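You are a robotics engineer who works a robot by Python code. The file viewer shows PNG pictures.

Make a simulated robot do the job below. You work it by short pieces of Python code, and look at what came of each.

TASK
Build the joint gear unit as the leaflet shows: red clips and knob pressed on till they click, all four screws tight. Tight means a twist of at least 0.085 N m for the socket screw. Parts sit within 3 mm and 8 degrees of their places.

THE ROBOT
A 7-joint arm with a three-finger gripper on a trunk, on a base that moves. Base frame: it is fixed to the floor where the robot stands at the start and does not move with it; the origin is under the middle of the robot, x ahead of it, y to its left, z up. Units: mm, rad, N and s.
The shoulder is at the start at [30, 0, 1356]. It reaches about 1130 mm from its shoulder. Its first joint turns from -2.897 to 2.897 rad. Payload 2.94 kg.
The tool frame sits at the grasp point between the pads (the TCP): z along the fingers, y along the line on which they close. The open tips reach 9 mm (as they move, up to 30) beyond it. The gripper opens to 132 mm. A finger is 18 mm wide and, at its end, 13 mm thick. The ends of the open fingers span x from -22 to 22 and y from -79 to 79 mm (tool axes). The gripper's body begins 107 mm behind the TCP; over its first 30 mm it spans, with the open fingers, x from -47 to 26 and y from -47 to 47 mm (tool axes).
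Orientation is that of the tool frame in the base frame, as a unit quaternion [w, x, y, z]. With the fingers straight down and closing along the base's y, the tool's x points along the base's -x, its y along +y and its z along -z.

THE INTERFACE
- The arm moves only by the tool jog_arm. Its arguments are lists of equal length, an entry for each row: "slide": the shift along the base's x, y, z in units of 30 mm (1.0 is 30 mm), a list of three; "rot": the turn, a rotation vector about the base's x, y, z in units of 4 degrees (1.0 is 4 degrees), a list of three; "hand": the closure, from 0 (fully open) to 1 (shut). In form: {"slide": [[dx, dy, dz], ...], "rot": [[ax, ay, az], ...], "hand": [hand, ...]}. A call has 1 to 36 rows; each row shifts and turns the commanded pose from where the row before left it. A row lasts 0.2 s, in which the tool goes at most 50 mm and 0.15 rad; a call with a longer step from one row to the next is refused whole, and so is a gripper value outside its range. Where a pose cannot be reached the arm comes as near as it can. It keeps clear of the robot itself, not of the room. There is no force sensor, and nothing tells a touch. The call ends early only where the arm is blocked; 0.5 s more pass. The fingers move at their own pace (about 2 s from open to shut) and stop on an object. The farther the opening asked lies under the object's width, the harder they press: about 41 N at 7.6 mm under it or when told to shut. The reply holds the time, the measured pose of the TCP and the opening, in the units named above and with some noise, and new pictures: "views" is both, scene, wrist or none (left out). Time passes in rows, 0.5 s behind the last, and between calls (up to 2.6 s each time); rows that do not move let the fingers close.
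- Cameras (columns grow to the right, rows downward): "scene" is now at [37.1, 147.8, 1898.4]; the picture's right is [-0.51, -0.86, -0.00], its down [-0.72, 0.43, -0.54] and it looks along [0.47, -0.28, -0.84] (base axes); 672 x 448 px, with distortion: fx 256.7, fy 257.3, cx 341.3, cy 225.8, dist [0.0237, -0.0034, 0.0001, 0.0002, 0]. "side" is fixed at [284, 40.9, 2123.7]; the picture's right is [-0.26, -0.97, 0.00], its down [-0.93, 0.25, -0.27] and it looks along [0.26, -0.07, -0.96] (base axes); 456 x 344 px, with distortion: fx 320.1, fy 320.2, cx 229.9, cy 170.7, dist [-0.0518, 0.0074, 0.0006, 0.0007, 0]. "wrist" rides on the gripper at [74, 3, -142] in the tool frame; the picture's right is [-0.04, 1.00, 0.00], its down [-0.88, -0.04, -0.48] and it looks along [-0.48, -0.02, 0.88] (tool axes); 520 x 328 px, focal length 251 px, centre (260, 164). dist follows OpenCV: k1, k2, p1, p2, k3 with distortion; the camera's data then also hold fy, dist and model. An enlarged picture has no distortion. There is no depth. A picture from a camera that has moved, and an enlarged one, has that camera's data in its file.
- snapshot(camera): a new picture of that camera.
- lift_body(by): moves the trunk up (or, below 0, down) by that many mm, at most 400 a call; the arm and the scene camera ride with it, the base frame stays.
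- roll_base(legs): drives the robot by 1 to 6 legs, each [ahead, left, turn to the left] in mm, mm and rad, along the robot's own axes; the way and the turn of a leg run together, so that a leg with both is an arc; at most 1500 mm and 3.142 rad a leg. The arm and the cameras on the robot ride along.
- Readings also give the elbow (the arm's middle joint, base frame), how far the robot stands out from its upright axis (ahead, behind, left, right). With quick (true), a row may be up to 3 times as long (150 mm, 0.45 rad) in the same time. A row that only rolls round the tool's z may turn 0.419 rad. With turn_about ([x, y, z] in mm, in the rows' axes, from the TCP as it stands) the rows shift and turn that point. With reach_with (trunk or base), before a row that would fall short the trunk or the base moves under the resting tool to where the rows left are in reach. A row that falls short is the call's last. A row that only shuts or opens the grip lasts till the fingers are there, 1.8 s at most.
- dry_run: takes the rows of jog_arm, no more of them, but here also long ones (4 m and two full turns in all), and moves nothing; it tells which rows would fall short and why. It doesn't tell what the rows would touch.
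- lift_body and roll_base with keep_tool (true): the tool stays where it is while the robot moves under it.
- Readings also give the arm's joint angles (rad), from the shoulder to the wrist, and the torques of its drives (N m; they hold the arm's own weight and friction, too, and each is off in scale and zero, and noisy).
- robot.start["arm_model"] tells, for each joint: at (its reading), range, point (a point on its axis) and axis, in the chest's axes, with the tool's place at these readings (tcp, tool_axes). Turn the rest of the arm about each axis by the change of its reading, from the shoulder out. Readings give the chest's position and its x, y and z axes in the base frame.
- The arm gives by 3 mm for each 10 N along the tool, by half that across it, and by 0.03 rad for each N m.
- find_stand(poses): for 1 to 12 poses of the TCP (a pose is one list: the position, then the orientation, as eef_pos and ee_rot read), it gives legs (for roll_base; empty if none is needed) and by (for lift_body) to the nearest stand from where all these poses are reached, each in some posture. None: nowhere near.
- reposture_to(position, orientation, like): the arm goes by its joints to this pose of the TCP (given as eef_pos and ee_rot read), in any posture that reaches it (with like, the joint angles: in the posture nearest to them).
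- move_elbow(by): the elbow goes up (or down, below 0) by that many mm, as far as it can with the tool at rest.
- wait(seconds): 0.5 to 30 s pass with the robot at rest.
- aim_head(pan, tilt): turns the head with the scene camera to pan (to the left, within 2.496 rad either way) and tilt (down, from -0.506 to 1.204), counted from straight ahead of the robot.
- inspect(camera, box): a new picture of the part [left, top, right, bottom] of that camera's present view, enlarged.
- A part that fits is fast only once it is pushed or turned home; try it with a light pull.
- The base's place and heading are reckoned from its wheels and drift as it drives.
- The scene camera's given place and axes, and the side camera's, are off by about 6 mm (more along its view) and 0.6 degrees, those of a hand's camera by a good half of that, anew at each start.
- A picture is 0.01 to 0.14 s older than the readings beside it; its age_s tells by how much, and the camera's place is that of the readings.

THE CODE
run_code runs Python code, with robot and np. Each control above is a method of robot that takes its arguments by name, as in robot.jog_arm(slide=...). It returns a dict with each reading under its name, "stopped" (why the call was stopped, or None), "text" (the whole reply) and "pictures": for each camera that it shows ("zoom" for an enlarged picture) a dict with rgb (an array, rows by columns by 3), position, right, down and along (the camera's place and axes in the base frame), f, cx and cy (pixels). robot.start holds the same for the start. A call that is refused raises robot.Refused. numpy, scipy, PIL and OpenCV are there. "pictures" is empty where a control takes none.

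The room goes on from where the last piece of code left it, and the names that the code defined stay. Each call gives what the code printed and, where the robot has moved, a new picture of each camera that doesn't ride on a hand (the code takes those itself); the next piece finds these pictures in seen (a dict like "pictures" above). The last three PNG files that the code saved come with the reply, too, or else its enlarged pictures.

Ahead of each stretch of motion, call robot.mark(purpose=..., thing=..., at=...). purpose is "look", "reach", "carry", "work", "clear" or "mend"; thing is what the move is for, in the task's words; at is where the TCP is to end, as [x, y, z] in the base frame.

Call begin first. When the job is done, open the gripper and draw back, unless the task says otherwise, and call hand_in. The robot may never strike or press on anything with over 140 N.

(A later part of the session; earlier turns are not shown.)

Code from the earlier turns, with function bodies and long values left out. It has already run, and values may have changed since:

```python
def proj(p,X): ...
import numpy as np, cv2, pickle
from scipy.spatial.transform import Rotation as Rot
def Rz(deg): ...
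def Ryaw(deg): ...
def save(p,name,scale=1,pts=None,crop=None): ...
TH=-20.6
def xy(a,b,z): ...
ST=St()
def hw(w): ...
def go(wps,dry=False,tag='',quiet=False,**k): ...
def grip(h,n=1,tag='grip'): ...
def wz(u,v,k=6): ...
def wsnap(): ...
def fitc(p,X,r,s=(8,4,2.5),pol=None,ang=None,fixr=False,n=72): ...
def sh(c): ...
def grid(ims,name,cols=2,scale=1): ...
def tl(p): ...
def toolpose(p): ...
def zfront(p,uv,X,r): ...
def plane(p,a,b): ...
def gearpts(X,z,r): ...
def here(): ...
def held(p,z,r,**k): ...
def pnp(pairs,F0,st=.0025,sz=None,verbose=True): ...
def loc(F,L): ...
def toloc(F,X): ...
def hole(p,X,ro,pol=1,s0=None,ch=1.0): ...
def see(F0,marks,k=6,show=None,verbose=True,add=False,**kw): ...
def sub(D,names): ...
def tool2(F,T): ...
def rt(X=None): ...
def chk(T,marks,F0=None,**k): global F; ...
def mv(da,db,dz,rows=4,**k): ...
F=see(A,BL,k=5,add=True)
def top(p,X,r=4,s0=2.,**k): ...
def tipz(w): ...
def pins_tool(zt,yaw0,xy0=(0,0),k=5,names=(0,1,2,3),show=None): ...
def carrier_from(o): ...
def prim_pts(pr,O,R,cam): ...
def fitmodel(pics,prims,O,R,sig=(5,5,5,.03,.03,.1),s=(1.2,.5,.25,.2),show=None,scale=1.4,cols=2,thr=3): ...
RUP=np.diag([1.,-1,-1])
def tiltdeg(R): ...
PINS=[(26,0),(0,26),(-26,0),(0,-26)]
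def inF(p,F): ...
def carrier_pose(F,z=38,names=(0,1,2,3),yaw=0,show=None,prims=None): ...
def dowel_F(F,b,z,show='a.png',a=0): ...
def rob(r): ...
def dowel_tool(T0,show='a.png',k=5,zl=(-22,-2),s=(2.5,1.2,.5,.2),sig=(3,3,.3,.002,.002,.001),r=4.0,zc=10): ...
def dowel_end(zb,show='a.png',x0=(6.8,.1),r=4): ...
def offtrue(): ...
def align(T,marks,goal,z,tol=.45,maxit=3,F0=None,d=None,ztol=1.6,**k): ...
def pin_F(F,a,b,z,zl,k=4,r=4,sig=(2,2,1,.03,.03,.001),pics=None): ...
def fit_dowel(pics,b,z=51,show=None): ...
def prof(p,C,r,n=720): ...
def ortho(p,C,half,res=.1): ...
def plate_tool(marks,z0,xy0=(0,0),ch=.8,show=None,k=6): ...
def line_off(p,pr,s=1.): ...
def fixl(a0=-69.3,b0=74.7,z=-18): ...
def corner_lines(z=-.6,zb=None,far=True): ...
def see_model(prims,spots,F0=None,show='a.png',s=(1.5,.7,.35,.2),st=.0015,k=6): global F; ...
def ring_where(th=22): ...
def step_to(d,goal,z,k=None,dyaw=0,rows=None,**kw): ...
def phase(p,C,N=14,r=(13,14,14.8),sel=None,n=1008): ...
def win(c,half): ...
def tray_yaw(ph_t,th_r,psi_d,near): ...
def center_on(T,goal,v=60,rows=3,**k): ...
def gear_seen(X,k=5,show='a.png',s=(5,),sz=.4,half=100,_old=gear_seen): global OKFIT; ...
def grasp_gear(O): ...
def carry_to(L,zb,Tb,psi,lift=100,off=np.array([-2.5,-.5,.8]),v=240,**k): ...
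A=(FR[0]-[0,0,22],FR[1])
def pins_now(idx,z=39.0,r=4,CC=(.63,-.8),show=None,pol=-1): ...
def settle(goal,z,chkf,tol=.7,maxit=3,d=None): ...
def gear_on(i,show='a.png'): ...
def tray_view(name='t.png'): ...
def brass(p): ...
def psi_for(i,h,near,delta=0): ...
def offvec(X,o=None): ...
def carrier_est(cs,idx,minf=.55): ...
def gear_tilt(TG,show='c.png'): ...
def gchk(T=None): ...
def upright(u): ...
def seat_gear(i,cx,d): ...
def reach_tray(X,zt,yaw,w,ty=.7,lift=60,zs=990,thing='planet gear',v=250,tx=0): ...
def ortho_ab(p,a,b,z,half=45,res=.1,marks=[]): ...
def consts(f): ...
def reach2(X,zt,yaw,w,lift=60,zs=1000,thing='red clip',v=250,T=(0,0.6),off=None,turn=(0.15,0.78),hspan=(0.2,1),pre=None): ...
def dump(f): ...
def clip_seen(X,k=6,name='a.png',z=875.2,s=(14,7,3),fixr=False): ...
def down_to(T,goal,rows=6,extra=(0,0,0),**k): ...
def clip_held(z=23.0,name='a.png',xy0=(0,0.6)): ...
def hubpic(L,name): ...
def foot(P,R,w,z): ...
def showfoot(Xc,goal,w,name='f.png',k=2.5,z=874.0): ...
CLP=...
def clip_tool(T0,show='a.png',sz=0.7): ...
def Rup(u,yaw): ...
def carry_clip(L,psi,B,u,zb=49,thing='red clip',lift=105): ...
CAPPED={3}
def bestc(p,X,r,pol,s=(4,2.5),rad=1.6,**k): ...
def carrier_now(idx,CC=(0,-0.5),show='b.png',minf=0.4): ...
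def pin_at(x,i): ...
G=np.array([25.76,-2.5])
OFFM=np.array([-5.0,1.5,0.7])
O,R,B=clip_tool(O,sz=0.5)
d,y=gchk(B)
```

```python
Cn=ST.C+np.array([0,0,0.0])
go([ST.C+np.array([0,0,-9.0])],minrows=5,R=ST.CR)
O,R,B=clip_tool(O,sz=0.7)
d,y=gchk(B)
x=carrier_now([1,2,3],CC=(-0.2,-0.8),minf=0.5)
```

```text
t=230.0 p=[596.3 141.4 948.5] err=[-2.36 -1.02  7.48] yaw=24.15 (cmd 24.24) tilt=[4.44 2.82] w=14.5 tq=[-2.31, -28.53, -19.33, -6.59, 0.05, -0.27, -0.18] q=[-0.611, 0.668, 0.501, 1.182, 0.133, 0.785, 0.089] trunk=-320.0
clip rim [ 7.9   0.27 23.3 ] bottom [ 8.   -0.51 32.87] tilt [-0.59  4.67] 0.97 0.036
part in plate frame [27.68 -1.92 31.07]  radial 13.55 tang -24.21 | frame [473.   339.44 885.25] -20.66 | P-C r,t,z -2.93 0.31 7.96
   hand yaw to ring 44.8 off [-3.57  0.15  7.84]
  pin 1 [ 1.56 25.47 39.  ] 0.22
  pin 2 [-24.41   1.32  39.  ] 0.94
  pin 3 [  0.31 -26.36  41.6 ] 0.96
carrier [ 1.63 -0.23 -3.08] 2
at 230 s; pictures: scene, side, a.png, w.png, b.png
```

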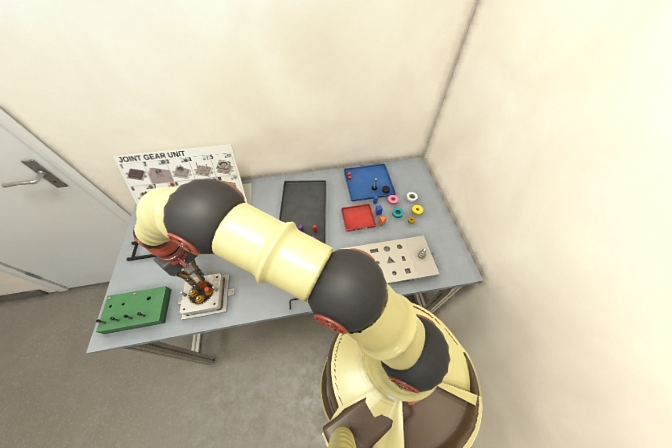

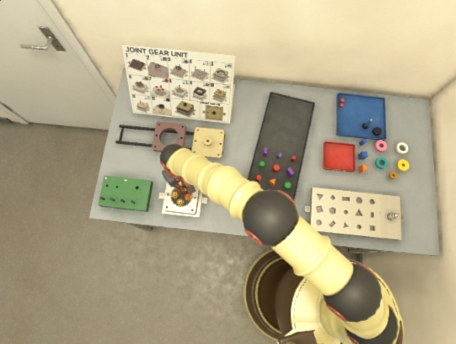

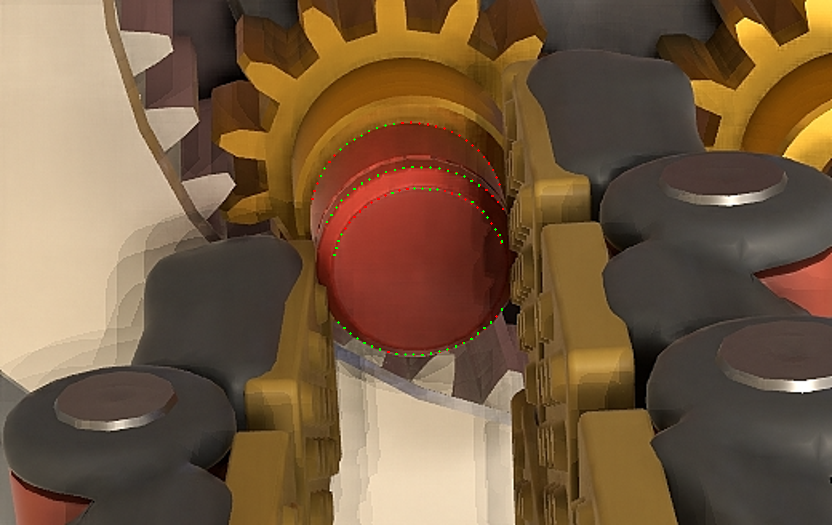

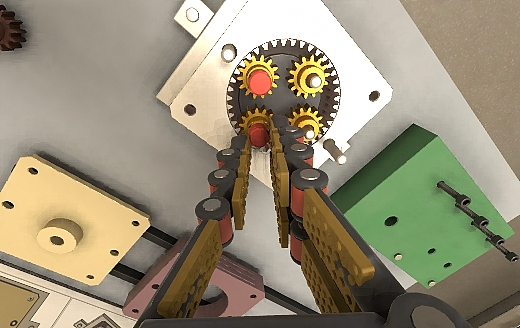

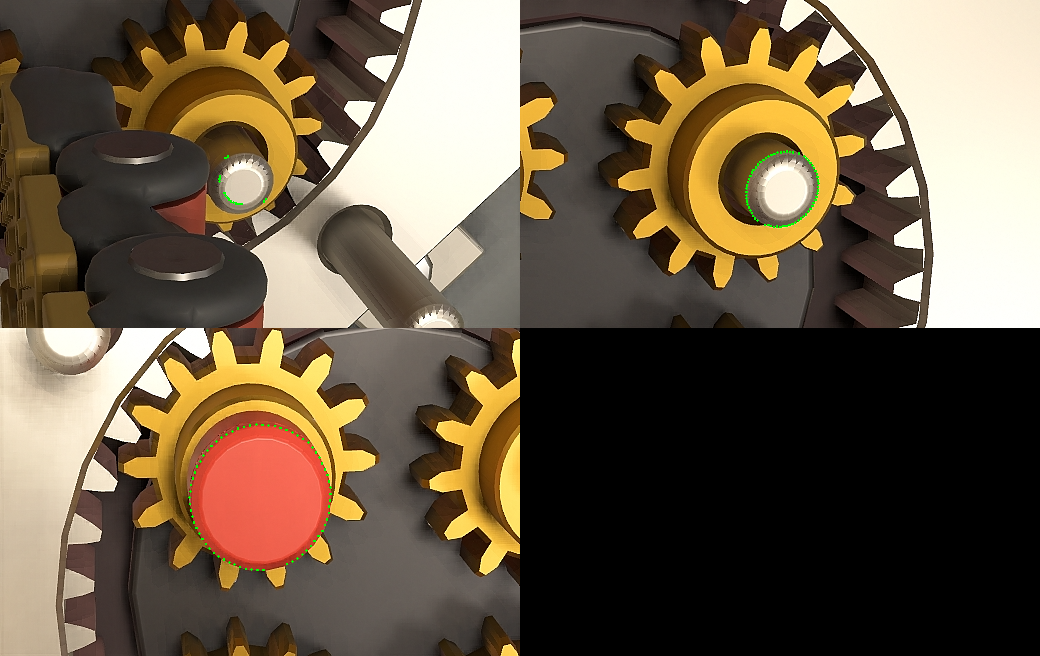

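```python
def relpic(L,k=3.5):
    return wz(*proj(tl(ST.W),np.array(L,float))[0],k)
pp=relpic((25,0,33))
Cn2=Cn+Rz(A[1])@np.array([0,1.0,0])
go([Cn2+np.array([0,0,3.2])],minrows=4,R=ST.CR)
O,R,B=clip_tool(O,sz=0.7,show=None)
d,y=gchk(B)
pq=relpic((25,0,33))
grid([pp,pq],'g.png',1,1.6)
def riser(i,CC,z0):
    cap=i in CAPPED
    X=np.array([PINS[i][0]+CC[0],PINS[i][1]+CC[1],z0]); p=inF(wz(*proj(inF(ST.W,F),X)[0],6),F)
    r=7.5 if cap else 4; pol=(-1,0.6,0.3) if cap else (0.5,0.2,-1)
    c=bestc(p,X,r,pol,rad=2.4); c=fitc(p,c['X'],r,s=(3,2.5),pol=pol)
    Xs=p['position']+(c['X']-p['position'])*r/c['r']; print(' pin',i,'by size',Xs.round(2),round(c['frac'],2)); return Xs
riser(3,(0,-0.5),41.6)
```

```text
t=231.2 p=[593.7 142.4 953.3] err=[-5.32 -0.96  0.08] yaw=24.15 (cmd 24.24) tilt=[4.15 2.53] w=14.5 tq=[0.14, -40.51, -28.58, -12.25, 0.28, 0.06, -0.29] q=[-0.616, 0.648, 0.504, 1.197, 0.124, 0.78, 0.099] trunk=-320.0
clip rim [ 8.11  0.31 23.09] bottom [ 7.76 -0.61 32.64] tilt [2.05 5.51] 1.0 0.047
part in plate frame [25.74 -1.88 35.06]  radial 12.49 tang -22.58 | frame [472.4  339.52 885.87] -20.77 | P-C r,t,z -5.31 2.33 0.18
   hand yaw to ring 44.8 off [-5.64  1.68 -0.55]
 pin 3 by size [ -2.48 -26.25  43.11] 0.99
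at 231 s; pictures: scene, side, w.png, g.png
```

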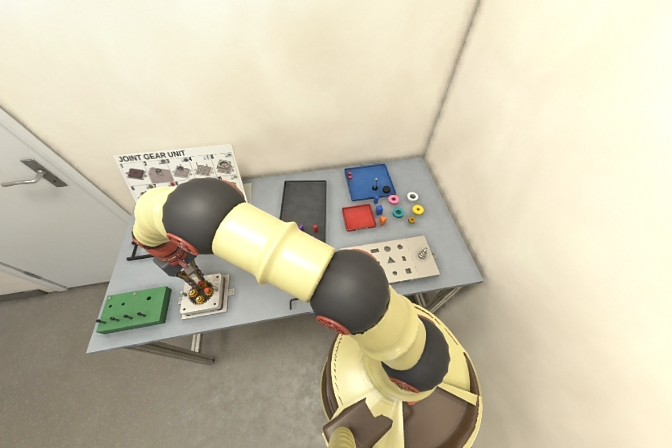

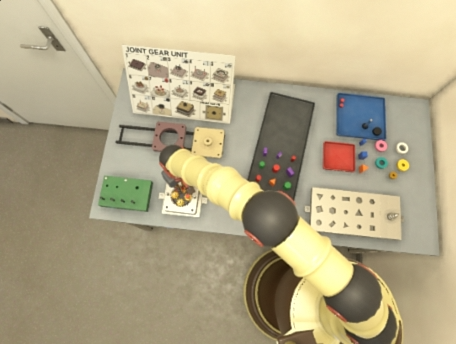

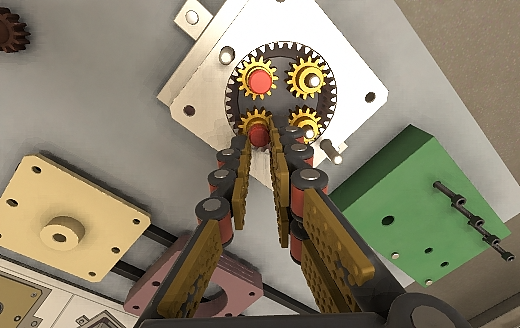

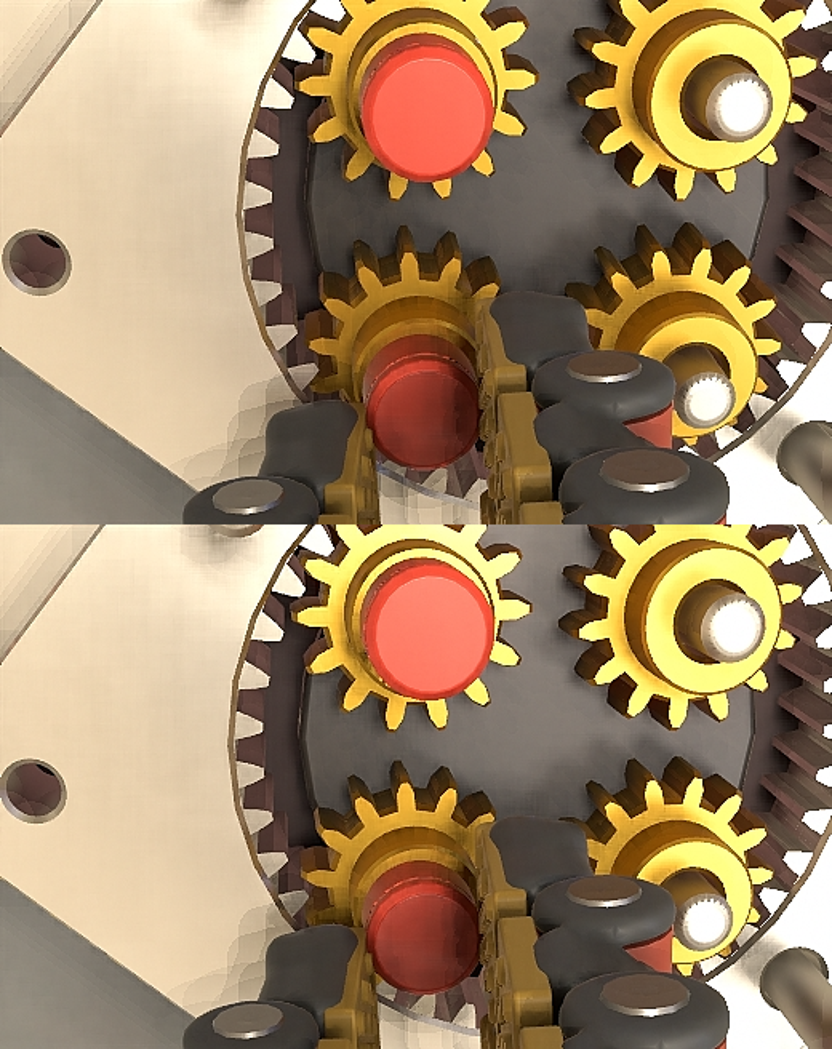

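```python
go([Cn2+np.array([0,0,-1.6])+Rz(A[1])@np.array([0,0.8,0])],minrows=2,quiet=True,R=ST.CR)
robot.mark(purpose='clear',thing='red clip',at=(ST.p+np.array([0,0,60])).round(1).tolist())
grip(hw(22))
CAPPED={3,0}
d,y=gchk(B)
x=carrier_now([0,1,2,3],CC=(0,-0.5),minf=0.5); XC=x
riser(0,(0,-1.5),41.6); riser(3,(0,-0.5),41.6)
X1=xy(971.0,-287.0,0)
ok=reach_tray(X1,916,TH+120,64,tx=-5.8,ty=-21,lift=65,zs=1000,thing='red clip')
W=wsnap(); save(W,'w.png',2)
c1,T1,p=clip_seen(X1,name=None)
showfoot(c1['X'],(-5.8,-21),64,k=2.2)
```

```text
grip t=232.8 p=[594.1 142.8 949.6] err=[-5.2  -1.31  1.18] yaw=24.04 (cmd 24.24) tilt=[4.33 2.8 ] w=22.4 tq=[-0.76, -38.74, -25.85, -10.01, 0.19, -0.01, -0.35] q=[-0.616, 0.66, 0.504, 1.19, 0.127, 0.782, 0.096] trunk=-320.0
part in plate frame [25.74 -1.46 30.41]  radial 12.81 tang -22.38 | frame [472.38 339.46 886.46] -20.77 | P-C r,t,z -5.66 1.97 0.90
   hand yaw to ring 44.8 off [-5.92  1.32 -0.43]
  pin 0 [26.74 -1.15 41.6 ] 0.89
  pin 1 [ 2.08 25.95 39.  ] 0.39
  pin 2 [-25.41   1.56  39.  ] 0.96
  pin 3 [ -0.89 -25.72  41.6 ] 0.94
carrier [ 0.6   0.22 -3.03] 3
 pin 0 by size [26.81 -1.06 41.29] 0.94
 pin 3 by size [ -0.85 -25.61  40.95] 0.96
 t=239.1 p=[ 787.4 -619.   918. ] err=[-4.96 -0.16  2.7 ] yaw=99.24 (cmd 99.40) tilt=[ 0.41 -0.05] w=64.3 tq=[-0.49, -45.13, -27.51, -12.49, 0.02, 0.14, -0.27] q=[0.431, 1.152, 0.243, 0.654, 0.007, 1.087, -2.176] trunk=-320.0
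clip ab [ 970.76 -287.62  875.2 ] r 7.49 frac 0.97 rms 0.02 tool [ -4.85 -20.98  42.42] P-C [-4.89 -0.37  2.23]
at 239 s; pictures: scene, side, b.png, w.png, f.png
```

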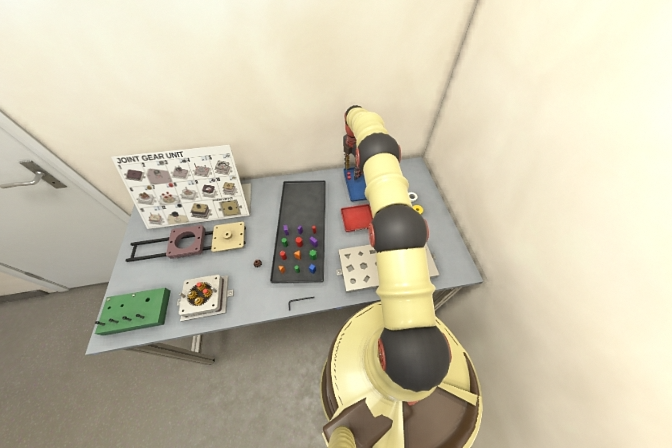

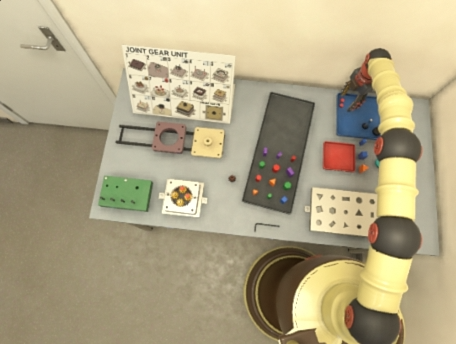

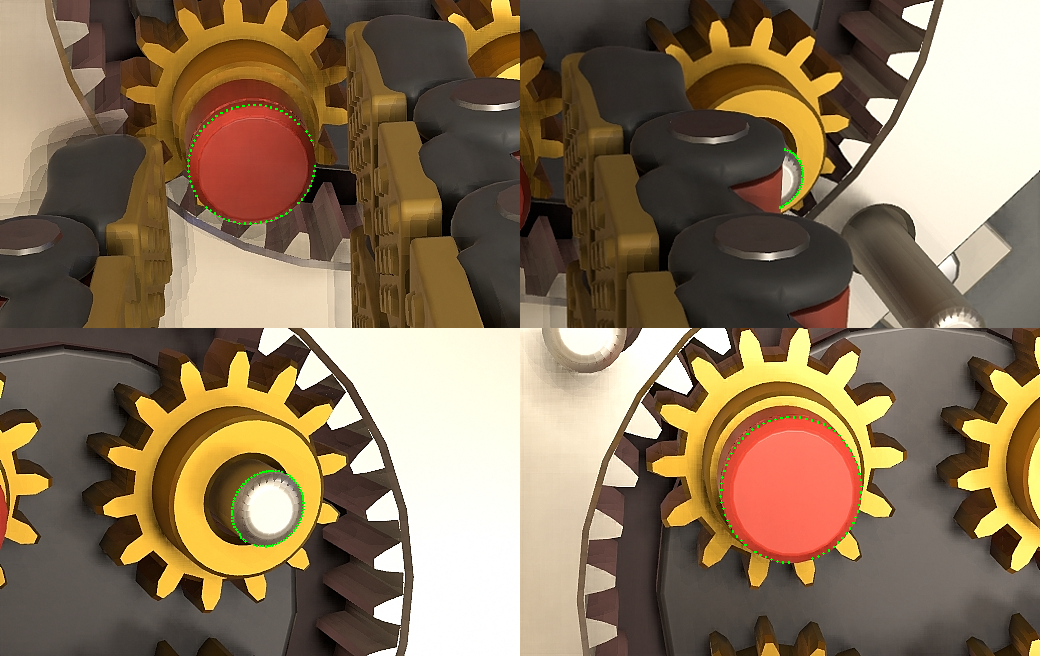

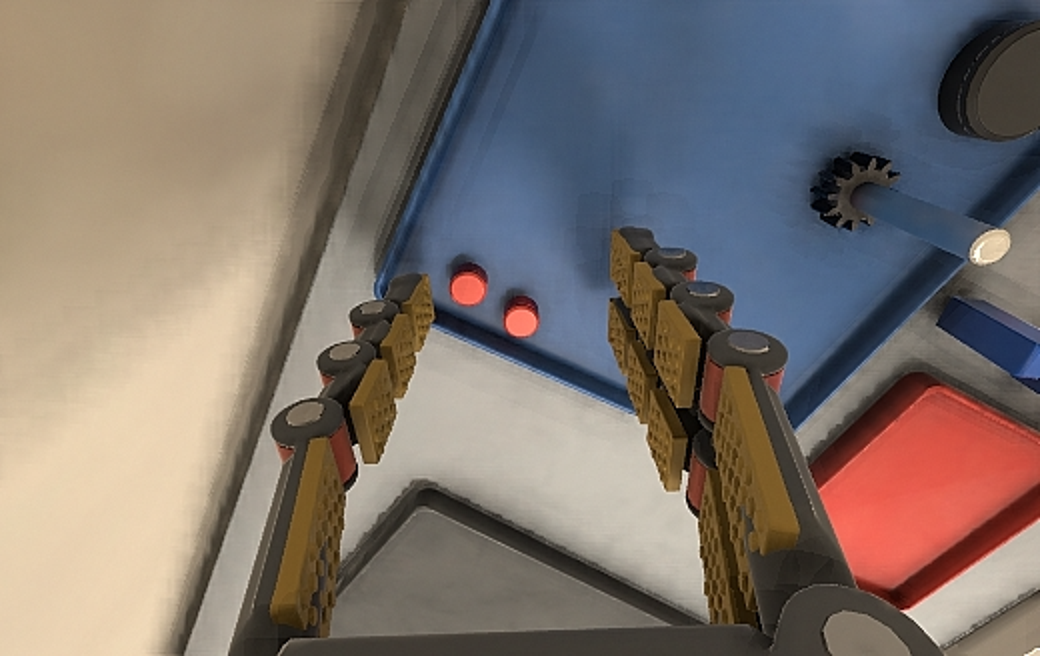

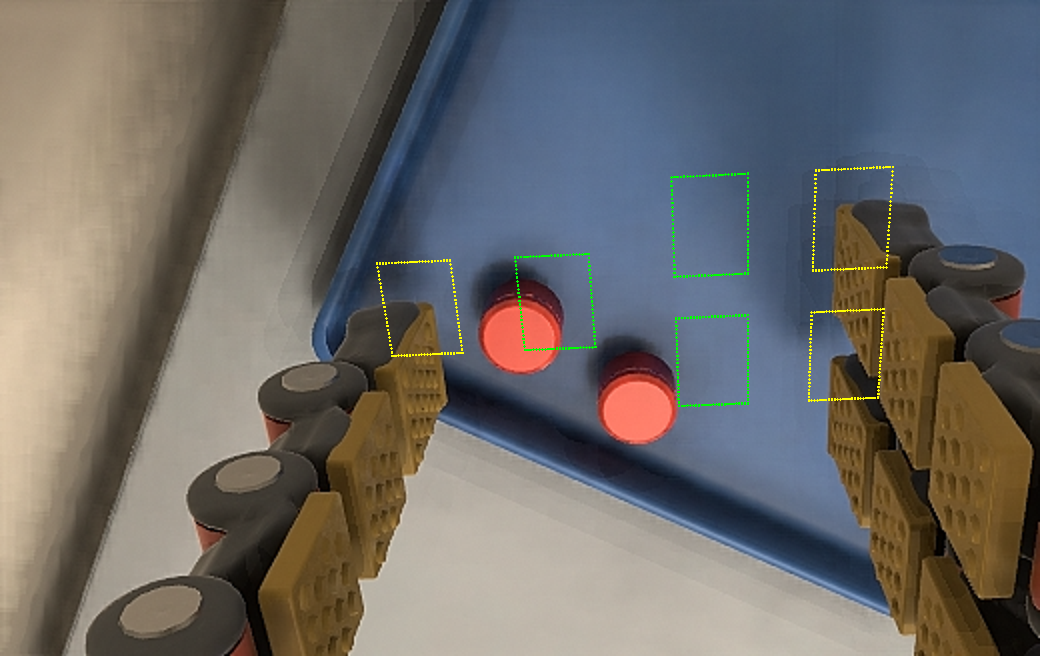

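```python
down_to(T1,(-5.6,-21.3,24.6),rows=6)
c1,T1,p=clip_seen(c1['X'],name='b.png',k=4)
```

```text
t=240.7 p=[ 788.1 -619.5  899.5] err=[-4.08  0.13  2.02] yaw=99.33 (cmd 99.40) tilt=[0.4  0.11] w=64.3 tq=[-0.83, -46.65, -27.44, -11.72, 0.04, 0.08, -0.29] q=[0.431, 1.18, 0.243, 0.641, 0.007, 1.075, -2.178] trunk=-320.0
clip ab [ 971.99 -287.3   875.2 ] r 7.47 frac 1.00 rms 0.03 tool [ -5.46 -21.45  24.25] P-C [-3.7  -0.29  1.93]
at 241 s; pictures: scene, side, b.png
```

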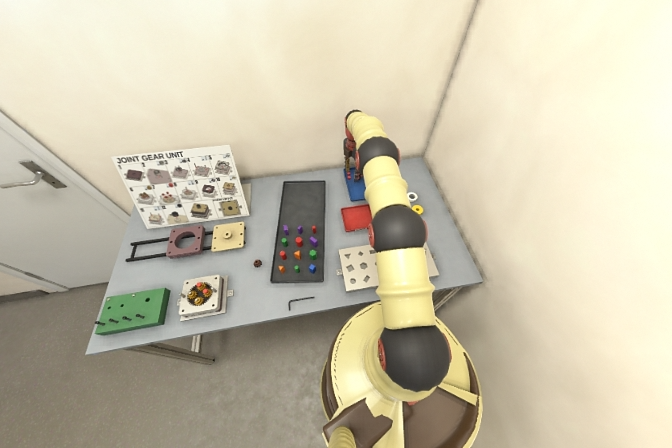

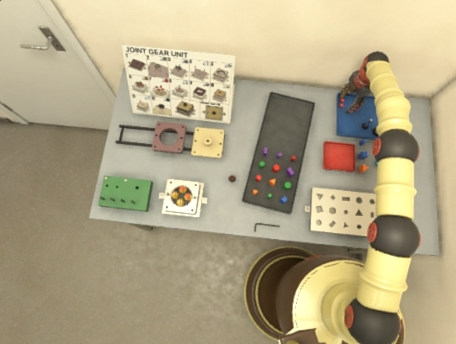

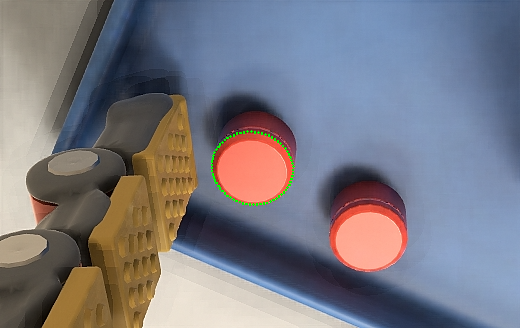

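```python
grip(hw(7))
O,R,B=clip_tool((-5.5,0,23.8))
c2,T2,p=clip_seen(xy(945.5,-283.5,0),name='b.png',k=4)
```

```text
grip t=242.7 p=[ 788.1 -619.3  899.9] err=[-4.08  0.33  2.42] yaw=99.33 (cmd 99.40) tilt=[0.22 0.26] w=14.8 tq=[-0.93, -46.13, -27.15, -12.4, -0.06, -0.12, -0.25] q=[0.429, 1.185, 0.239, 0.637, 0.003, 1.08, -2.175] trunk=-320.0
clip rim [-5.28  0.33 24.8 ] bottom [-5.29 -0.12 34.39] tilt [0.   2.66] 1.0 0.022
clip ab [ 945.2  -283.12  875.2 ] r 7.49 frac 1.00 rms 0.04 tool [-21.61  -1.02  25.44] P-C [-4.44  0.47  3.08]
at 243 s; pictures: scene, side, a.png, b.png
```

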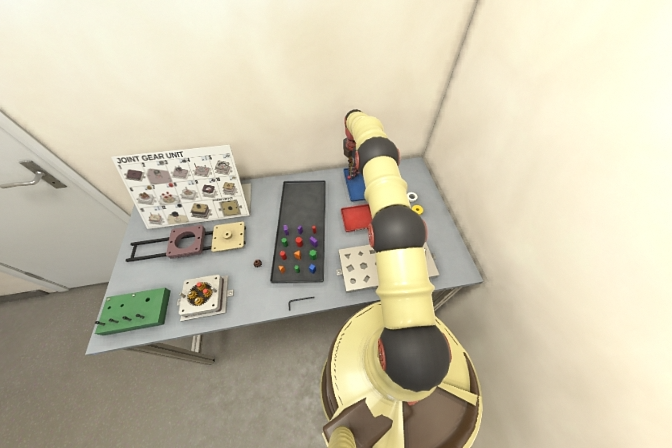

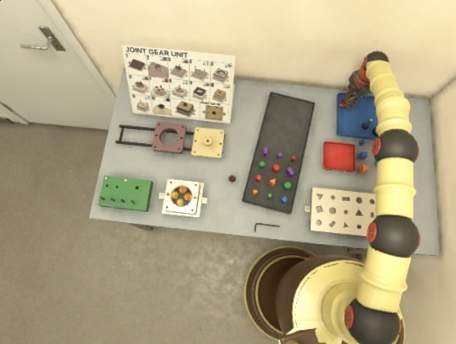

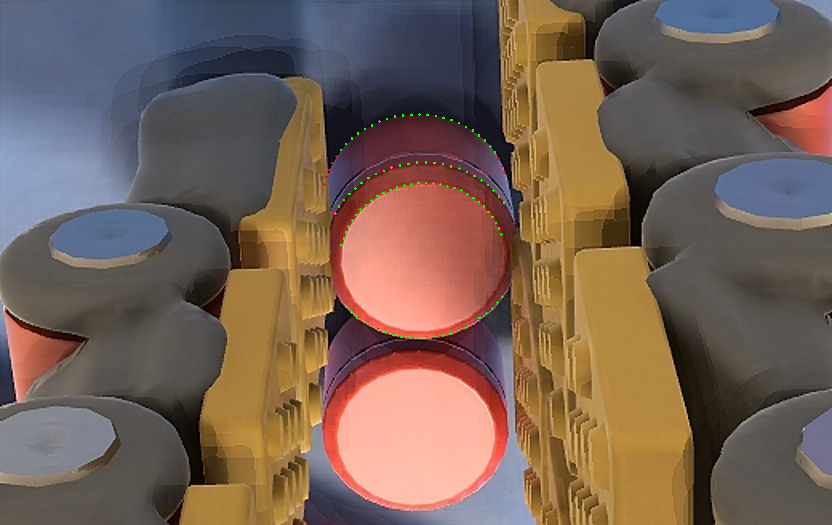

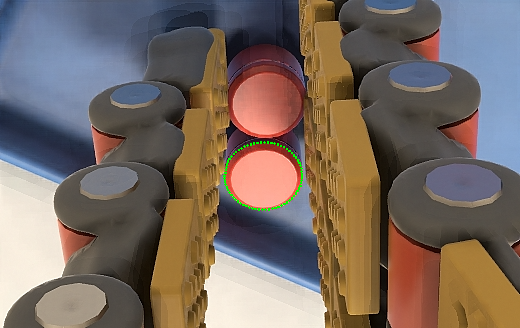

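```python
def carry2(L,psi,B,u=(0,0,-1),zb=48,thing='red clip',lift=105,side=(0,0,0),zend=32,off=None,v=240,over=28,turn=(0.15,0.85),dry=False,blend=55):
    Rn=Rup(u,A[1]+psi)
    robot.mark(purpose='carry',thing=thing,at=(loc(A,(L[0],L[1],zend))-Rn@B).round(1).tolist())
    off=offvec(A[0])+np.array([0,0,2.0]) if off is None else off
    tgt=loc(A,(L[0],L[1],zb))-Rn@B-off
    z=max(ST.C[2]+lift,tgt[2]+18)
    return go([np.r_[ST.C[:2],z]+np.array(side),np.r_[tgt[:2],max(z,tgt[2]+over)],tgt],yaw=A[1]+psi,R=Rn,turn=turn,v=v,acc=200,blend=blend,dry=dry)
G=pin_at(XC,1); print(G)
carry2(G,135,B,R[:,2],zb=48,side=ST.CR@np.array([2,12,0]))
O,R,B=clip_tool(O,sz=0.5)
d,y=gchk(B)
print('clip tilt in room',tiltdeg(ST.W['Rt']@R))
x=carrier_now([0,1,3],CC=(0.6,0.2),minf=0.4); print(pin_at(x,1))
```

```text
[ 1.98 26.18]
 t=249.1 p=[576.3 170.8 968. ] err=[-4.95 -1.64  3.21] yaw=114.24 (cmd 114.24) tilt=[-0.89  2.62] w=14.8 tq=[-0.8, -37.89, -26.16, -10.24, 0.0, 0.29, -0.34] q=[-0.693, 0.677, 0.475, 1.141, 0.021, 0.887, -1.323] trunk=-320.0
clip rim [-4.16  0.29 23.28] bottom [-4.86 -0.07 32.85] tilt [4.16 2.13] 0.98 0.031
part in plate frame [ 2.41 26.57 49.57]  radial 24.14 tang 11.35 | frame [472.89 339.23 885.72] -20.78 | P-C r,t,z -4.19 1.72 3.34
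   hand yaw to ring 135.0 off [-4.34  1.55  2.7 ]
clip tilt in room [ 2.26 -3.81]
  pin 0 [26.35 -1.44 41.6 ] 0.96
  pin 1 [ 2.11 25.89 39.  ] 0.29
  pin 3 [ -1.26 -26.03  41.6 ] 0.89
carrier [ 0.28 -0.04 -3.16] 2
[ 1.72 25.92]
at 249 s; pictures: scene, side, a.png, w.png, b.png
```

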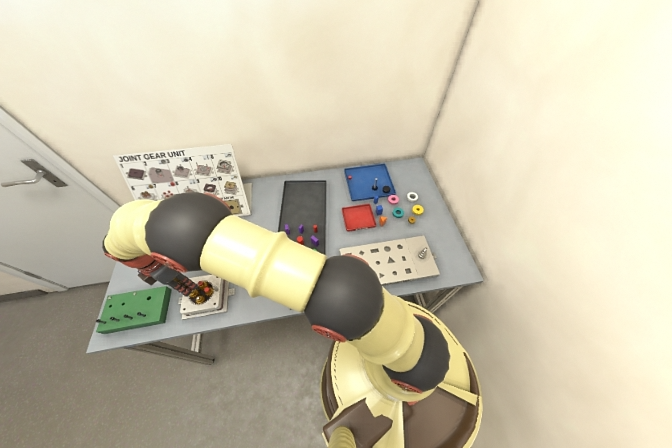

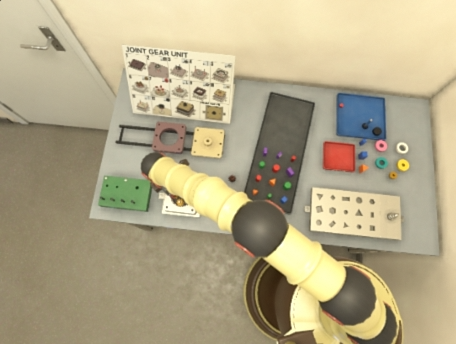

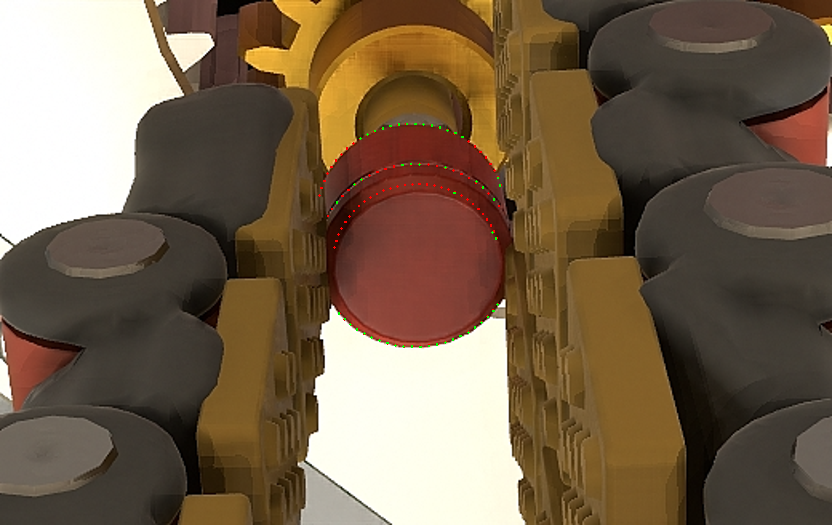

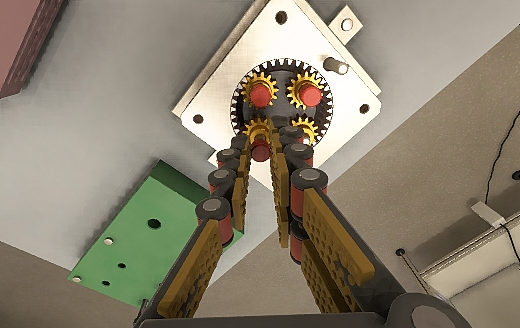

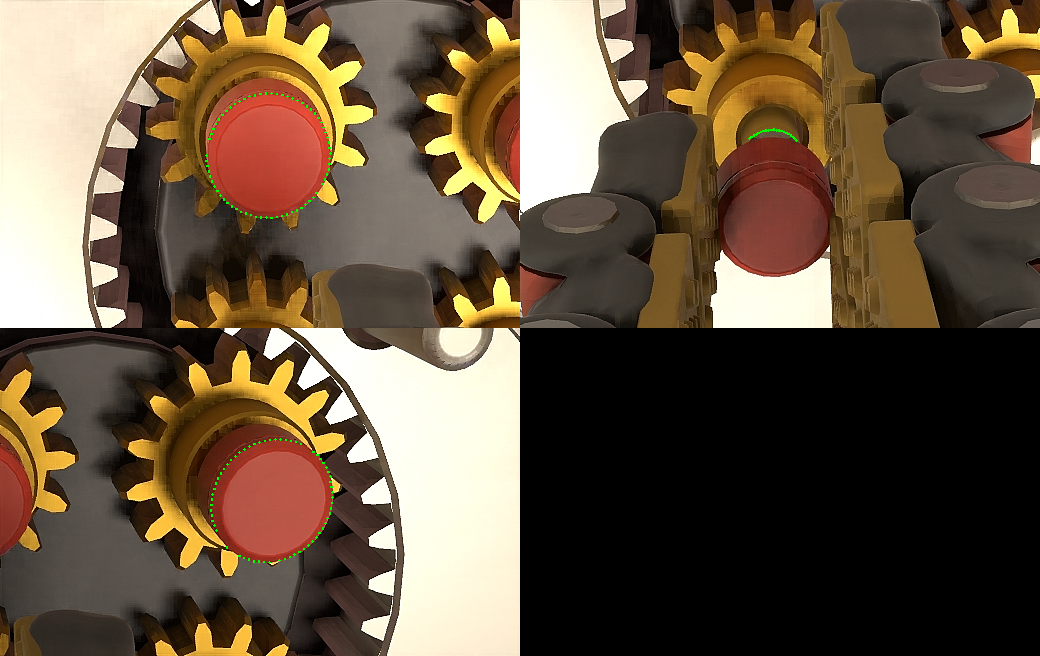

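```python
def clip_re(O,R,show='a.png',sz=0.4,s=(0.4,0.3,0.25)):
    W=tl(wsnap()); p=tl(wz(*proj(W,np.array(O,float))[0],6))
    O,R,inf=fitmodel([p],CLP,O,R,sig=(1,1,sz,0.03,0.03,0.001),s=s,show=show,scale=1.6,cols=1,thr=2)
    B=O+R@np.array([0,0,-9.6])
    print('clip rim',O.round(2),'bottom',B.round(2),'tilt',tiltdeg(R),inf['inl'],inf['rms'],inf['n'])
    return O,R,B
R0=Rot.from_rotvec([np.radians(2.66),0,0]).as_matrix()@RUP
print(tiltdeg(R0))
O,R,B=clip_re(np.array([-5.28,0.33,24.8]),R0)
d=tool2(F,B); print(d)
```

```text
[0.   2.66]
clip rim [-5.33  0.33 25.04] bottom [-5.41 -0.16 34.62] tilt [0.49 2.89] 1.0 0.033 79
[ 2.01 26.97 47.79]
at 249 s; pictures: a.png
```

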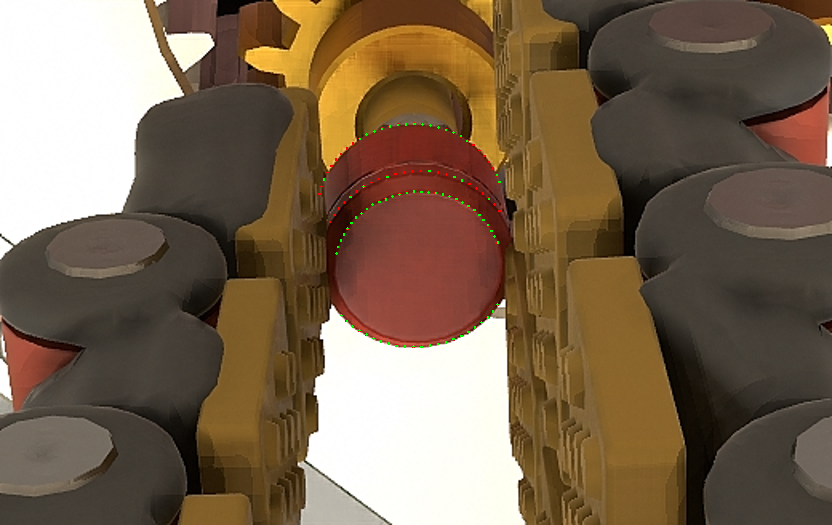

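```python
G=np.array([1.85,25.9]); B=np.array([-5.33,-0.14,34.45])
step_to(d,G,41.3,k=0.4,R=ST.CR)
d,y=gchk(B)
def onto(d,G,B):
    if np.hypot(*(d[:2]-G))<0.95:
        robot.mark(purpose='work',thing='red clip',at=(ST.p+np.array([0,0,32-d[2]])).round(1).tolist())
        step_to(d,(d[:2]+2*G)/3,33.0,k=0.2,R=ST.CR)
        d,y=gchk(B); return d,True
    return d,False
d,ok=onto(d,G,B)
O,R,B_=clip_re(O,R)
```

```text
t=250.2 p=[576.  168.8 961. ] err=[-4.91 -2.88  1.9 ] yaw=114.24 (cmd 114.24) tilt=[-0.89  2.62] w=14.8 tq=[-1.38, -39.03, -26.09, -10.17, -0.06, 0.12, -0.26] q=[-0.693, 0.682, 0.48, 1.143, 0.021, 0.876, -1.323] trunk=-320.0
part in plate frame [ 1.57 25.56 41.33]  radial 22.85 tang 11.56 | frame [473.   339.07 885.54] -20.84 | P-C r,t,z -4.91 1.64 2.21
   hand yaw to ring 135.0 off [-5.    1.68  1.75]
 t=251.4 p=[575.6 170.1 953.4] err=[-5.54 -1.76  2.42] yaw=114.24 (cmd 114.24) tilt=[-0.89  2.62] w=14.8 tq=[-0.39, -37.82, -24.22, -9.7, 0.04, 0.36, -0.34] q=[-0.691, 0.693, 0.483, 1.138, 0.021, 0.864, -1.325] trunk=-320.0
part in plate frame [ 1.77 25.8  33.09]  radial 23.16 tang 11.50 | frame [473.04 338.92 886.02] -20.85 | P-C r,t,z -4.90 1.43 2.55
   hand yaw to ring 135.0 off [-4.99  1.64  1.64]
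clip rim [-5.32  0.34 24.98] bottom [-5.39 -0.13 34.57] tilt [0.43 2.79] 1.0 0.043 91
at 251 s; pictures: scene, side, w.png, a.png
```

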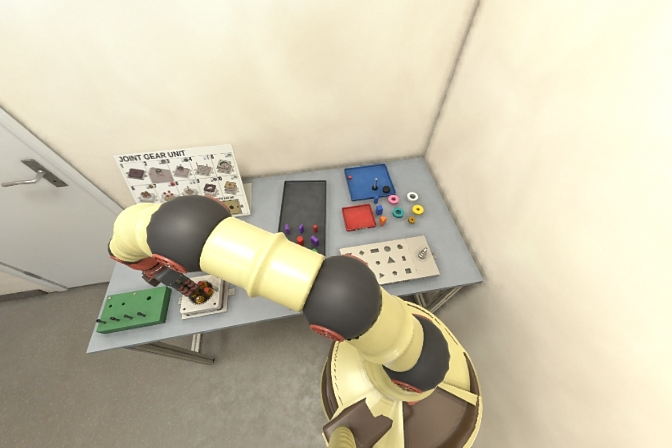

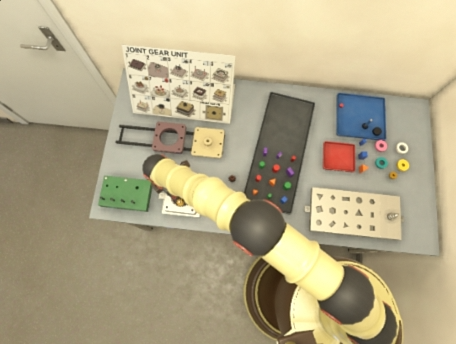

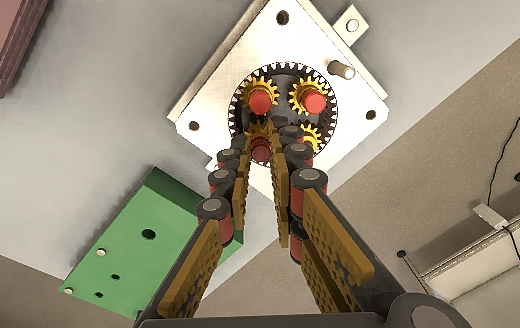

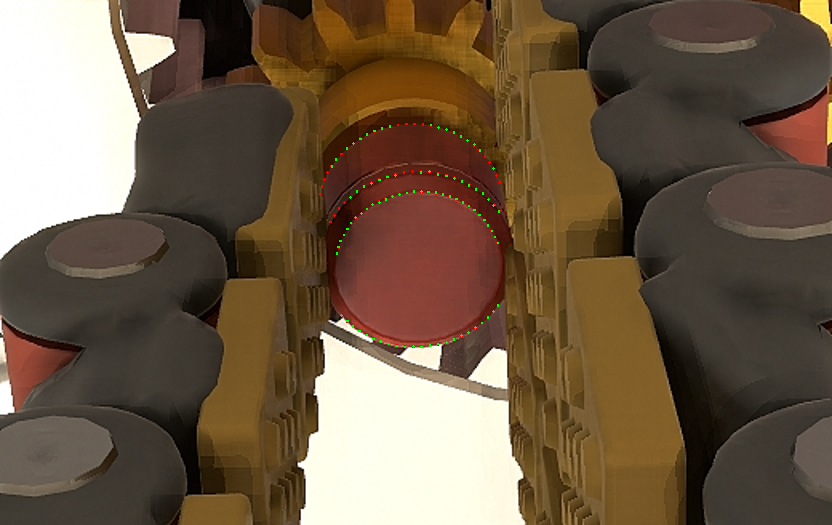

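```python
def press_pull(d,O,R,B,shift=(0,0),L=(25,0,33)):
    o=offtrue()[2]
    C0=ST.C+np.array([0,0,(32-d[2])+o])   # command that would leave the clip just seated, unloaded
    go([C0+np.array([0,0,-8.7])],minrows=5,R=ST.CR)
    O,R,B_=clip_re(O,R,show=None); d,y=gchk(B); pp=relpic(L,4)
    C1=C0+Rz(A[1])@np.r_[shift,0]
    go([C1+np.array([0,0,3.6])],minrows=4,R=ST.CR)
    O,R,B_=clip_re(O,R,show=None); d,y=gchk(B); pq=relpic(L,4)
    grid([pp,pq],'g.png',1,1.6)
    return C1,d
C1,d=press_pull(d,O,R,B,shift=(-1.3,0),L=(12,0,33))
riser(0,(0,-1),41.6); riser(3,(-0.5,0),41.6)
```

```text
t=252.5 p=[577.3 171.3 952.4] err=[-3.84 -0.56  9.57] yaw=114.18 (cmd 114.24) tilt=[-0.77  2.82] w=14.8 tq=[0.7, -30.0, -19.74, -7.01, -0.58, -0.54, -0.33] q=[-0.689, 0.709, 0.478, 1.124, 0.024, 0.871, -1.33] trunk=-320.0
clip rim [-5.41  0.34 25.14] bottom [-5.49 -0.16 34.72] tilt [0.47 3.02] 1.0 0.045 81
part in plate frame [ 2.12 26.85 31.64]  radial 24.26 tang 11.71 | frame [472.86 339.41 886.5 ] -20.89 | P-C r,t,z -3.45 1.96 9.71
   hand yaw to ring 135.0 off [-3.89  1.8   8.32]
 t=254.0 p=[575.7 169.9 958.5] err=[-4.23 -2.42  3.37] yaw=114.18 (cmd 114.24) tilt=[-1.05  2.59] w=6.1 tq=[-0.55, -38.92, -26.18, -10.6, 0.0, 0.18, -0.27] q=[-0.691, 0.688, 0.48, 1.14, 0.021, 0.873, -1.325] trunk=-320.0
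clip rim [-5.64  0.33 25.44] bottom [-5.62  0.05 35.03] tilt [-0.12  1.65] 0.95 0.062 21
part in plate frame [ 1.31 25.39 38.  ]  radial 22.59 tang 11.67 | frame [473.2  339.31 886.38] -20.82 | P-C r,t,z -4.44 0.64 3.70
   hand yaw to ring 135.0 off [-4.84  0.72  2.4 ]
 pin 0 by size [25.69 -1.92 41.19] 0.93
 pin 3 by size [ -1.76 -26.95  40.97] 0.92
at 254 s; pictures: scene, side, w.png, g.png
```

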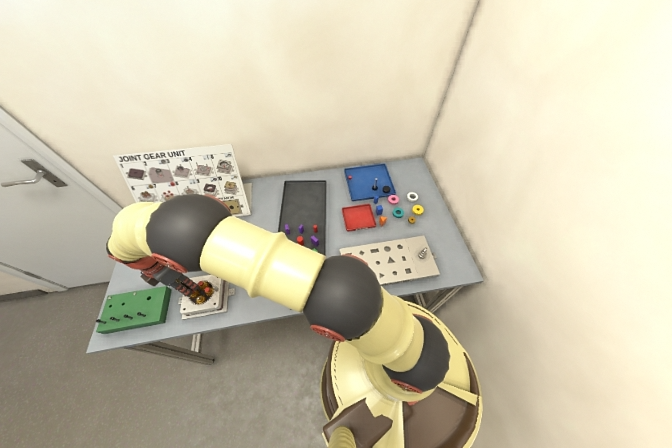

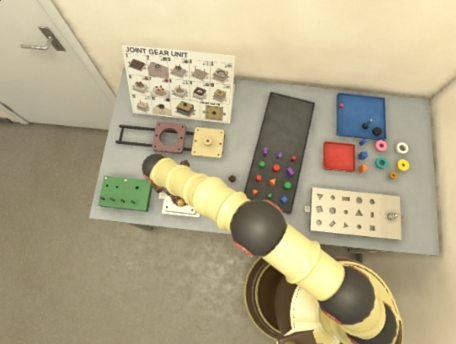

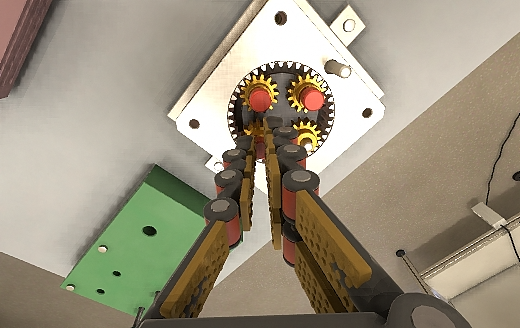

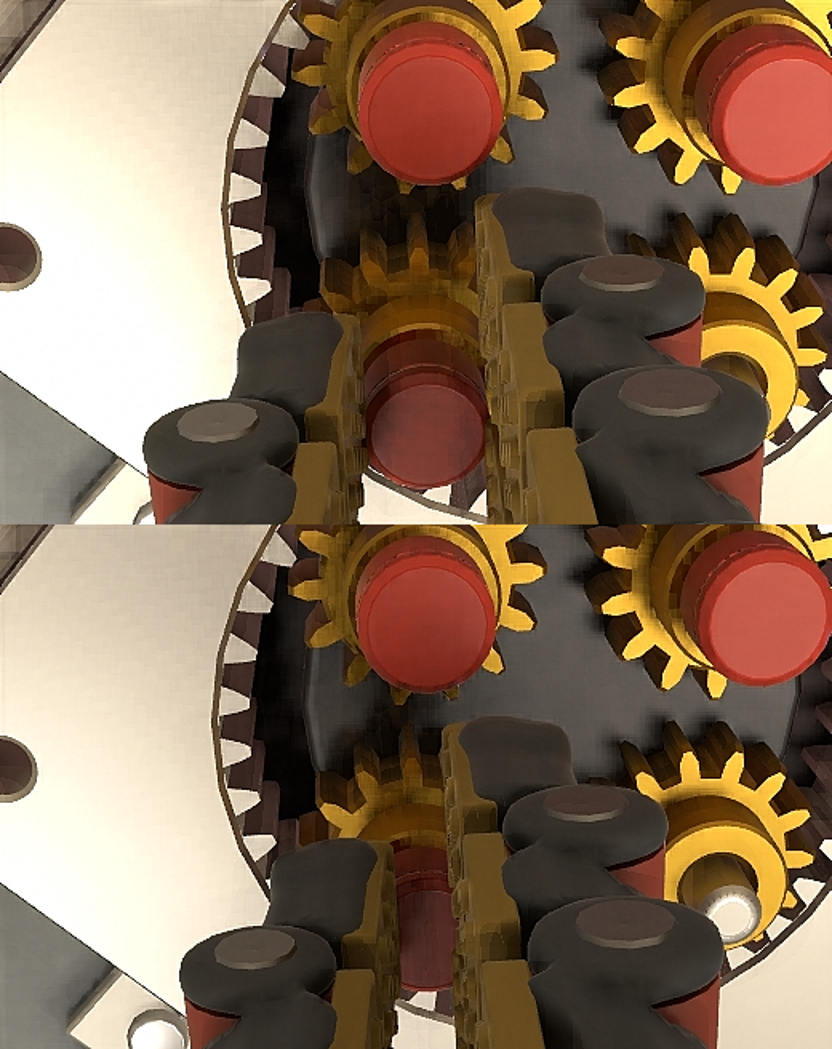

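```python
robot.mark(purpose='mend',thing='red clip',at=(loc(A,(1.5,26,41.3))+np.array([0,0,22.8])).round(1).tolist())
grip(hw(22.5))
CAPPED={0,1,3}
d,y=gchk((0,0.55,22.8))
x=carrier_now([0,1,3],CC=(0,-0.5),minf=0.4); G=pin_at(x,1); print(G); riser(1,(1.2,-0.5),41.3)
```

```text
grip t=254.6 p=[575.5 170.1 958.4] err=[-4.43 -2.22  3.27] yaw=114.24 (cmd 114.24) tilt=[-0.93  2.78] w=22.2 tq=[-0.32, -38.25, -25.87, -10.31, 0.06, 0.27, -0.3] q=[-0.693, 0.689, 0.48, 1.138, 0.021, 0.876, -1.323] trunk=-320.0
part in plate frame [ 4.76 21.57 49.77]  radial 21.03 tang 6.77 | frame [473.18 339.33 886.21] -20.79 | P-C r,t,z -4.46 0.88 3.63
   hand yaw to ring 135.0 off [-4.92  0.95  2.52]
  pin 0 [25.79 -2.02 41.6 ] 0.94
  pin 1 [ 0.84 25.27 41.6 ] 0.92
  pin 3 [ -1.49 -26.98  41.6 ] 0.89
carrier [-0.28 -0.87 -2.51] 3
[ 0.86 25.11]
 pin 1 by size [ 0.53 25.52 40.8 ] 0.97
at 255 s; pictures: scene, side, w.png, b.png
```

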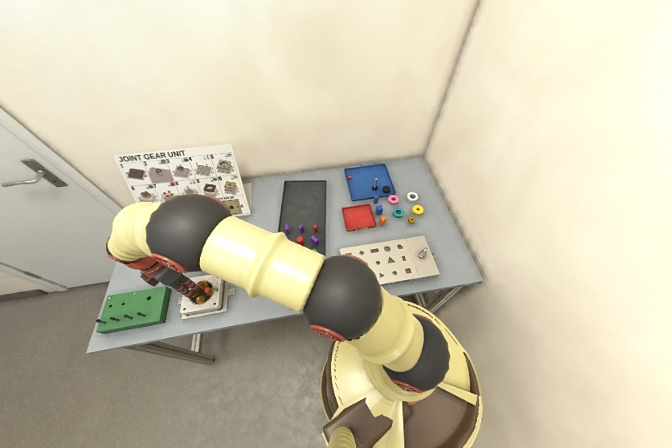

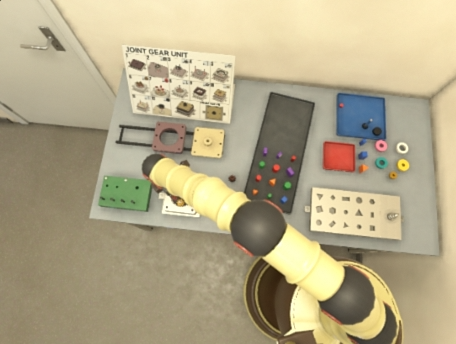

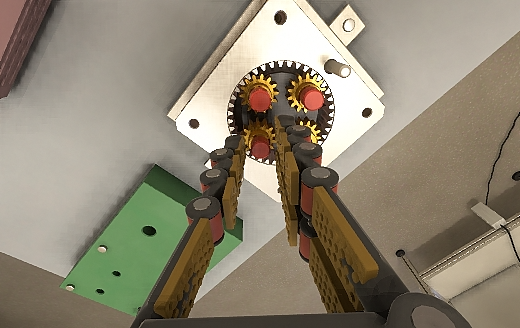

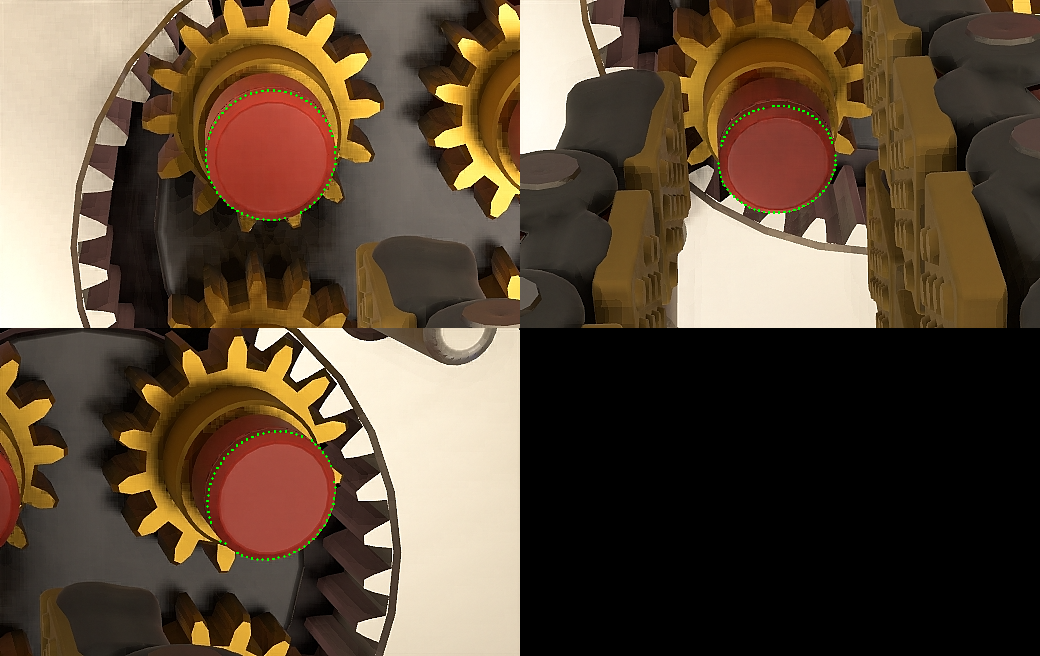

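```python
def move_pt(d,goal,Tp,Rn=None,k=0.3,rows=4,yaw=None,quiet=False,**kw):
    """bring tool point Tp, now at d (plate frame), to goal; the hand may take a new orientation Rn"""
    Rn=ST.CR if Rn is None else Rn
    o=offtrue()-OFFM; er,et=rt(); o=o[0]*er+o[1]*et+np.array([0,0,o[2]])
    C=ST.C+Rz(A[1])@(np.array(goal,float)-d)+(ST.CR-Rn)@np.array(Tp,float)+k*o
    return go([C],R=Rn,yaw=ST.yaw if yaw is None else yaw,minrows=rows,quiet=quiet,**kw)
TV=np.array([0,0.55,22.6])
d=tool2(F,TV)
move_pt(d,(0.8,25.4,41.4),TV,Rn=Ryaw(ST.yaw),k=0.5,rows=5)
d,y=gchk(TV)
```

```text
t=255.9 p=[572.9 174.  949.9] err=[-3.92 -2.68  2.39] yaw=114.24 (cmd 114.24) tilt=[-0.19  0.12] w=22.2 tq=[-1.11, -38.72, -25.97, -10.52, 0.03, 0.04, -0.27] q=[-0.707, 0.667, 0.504, 1.168, 0.0, 0.801, -1.295] trunk=-320.0
part in plate frame [ 0.07 25.52 41.68]  radial 22.15 tang 12.68 | frame [473.49 339.18 885.91] -20.72 | P-C r,t,z -4.60 1.65 2.67
   hand yaw to ring 134.9 off [-5.21  2.11  1.89]
at 256 s; pictures: scene, side, w.png
```

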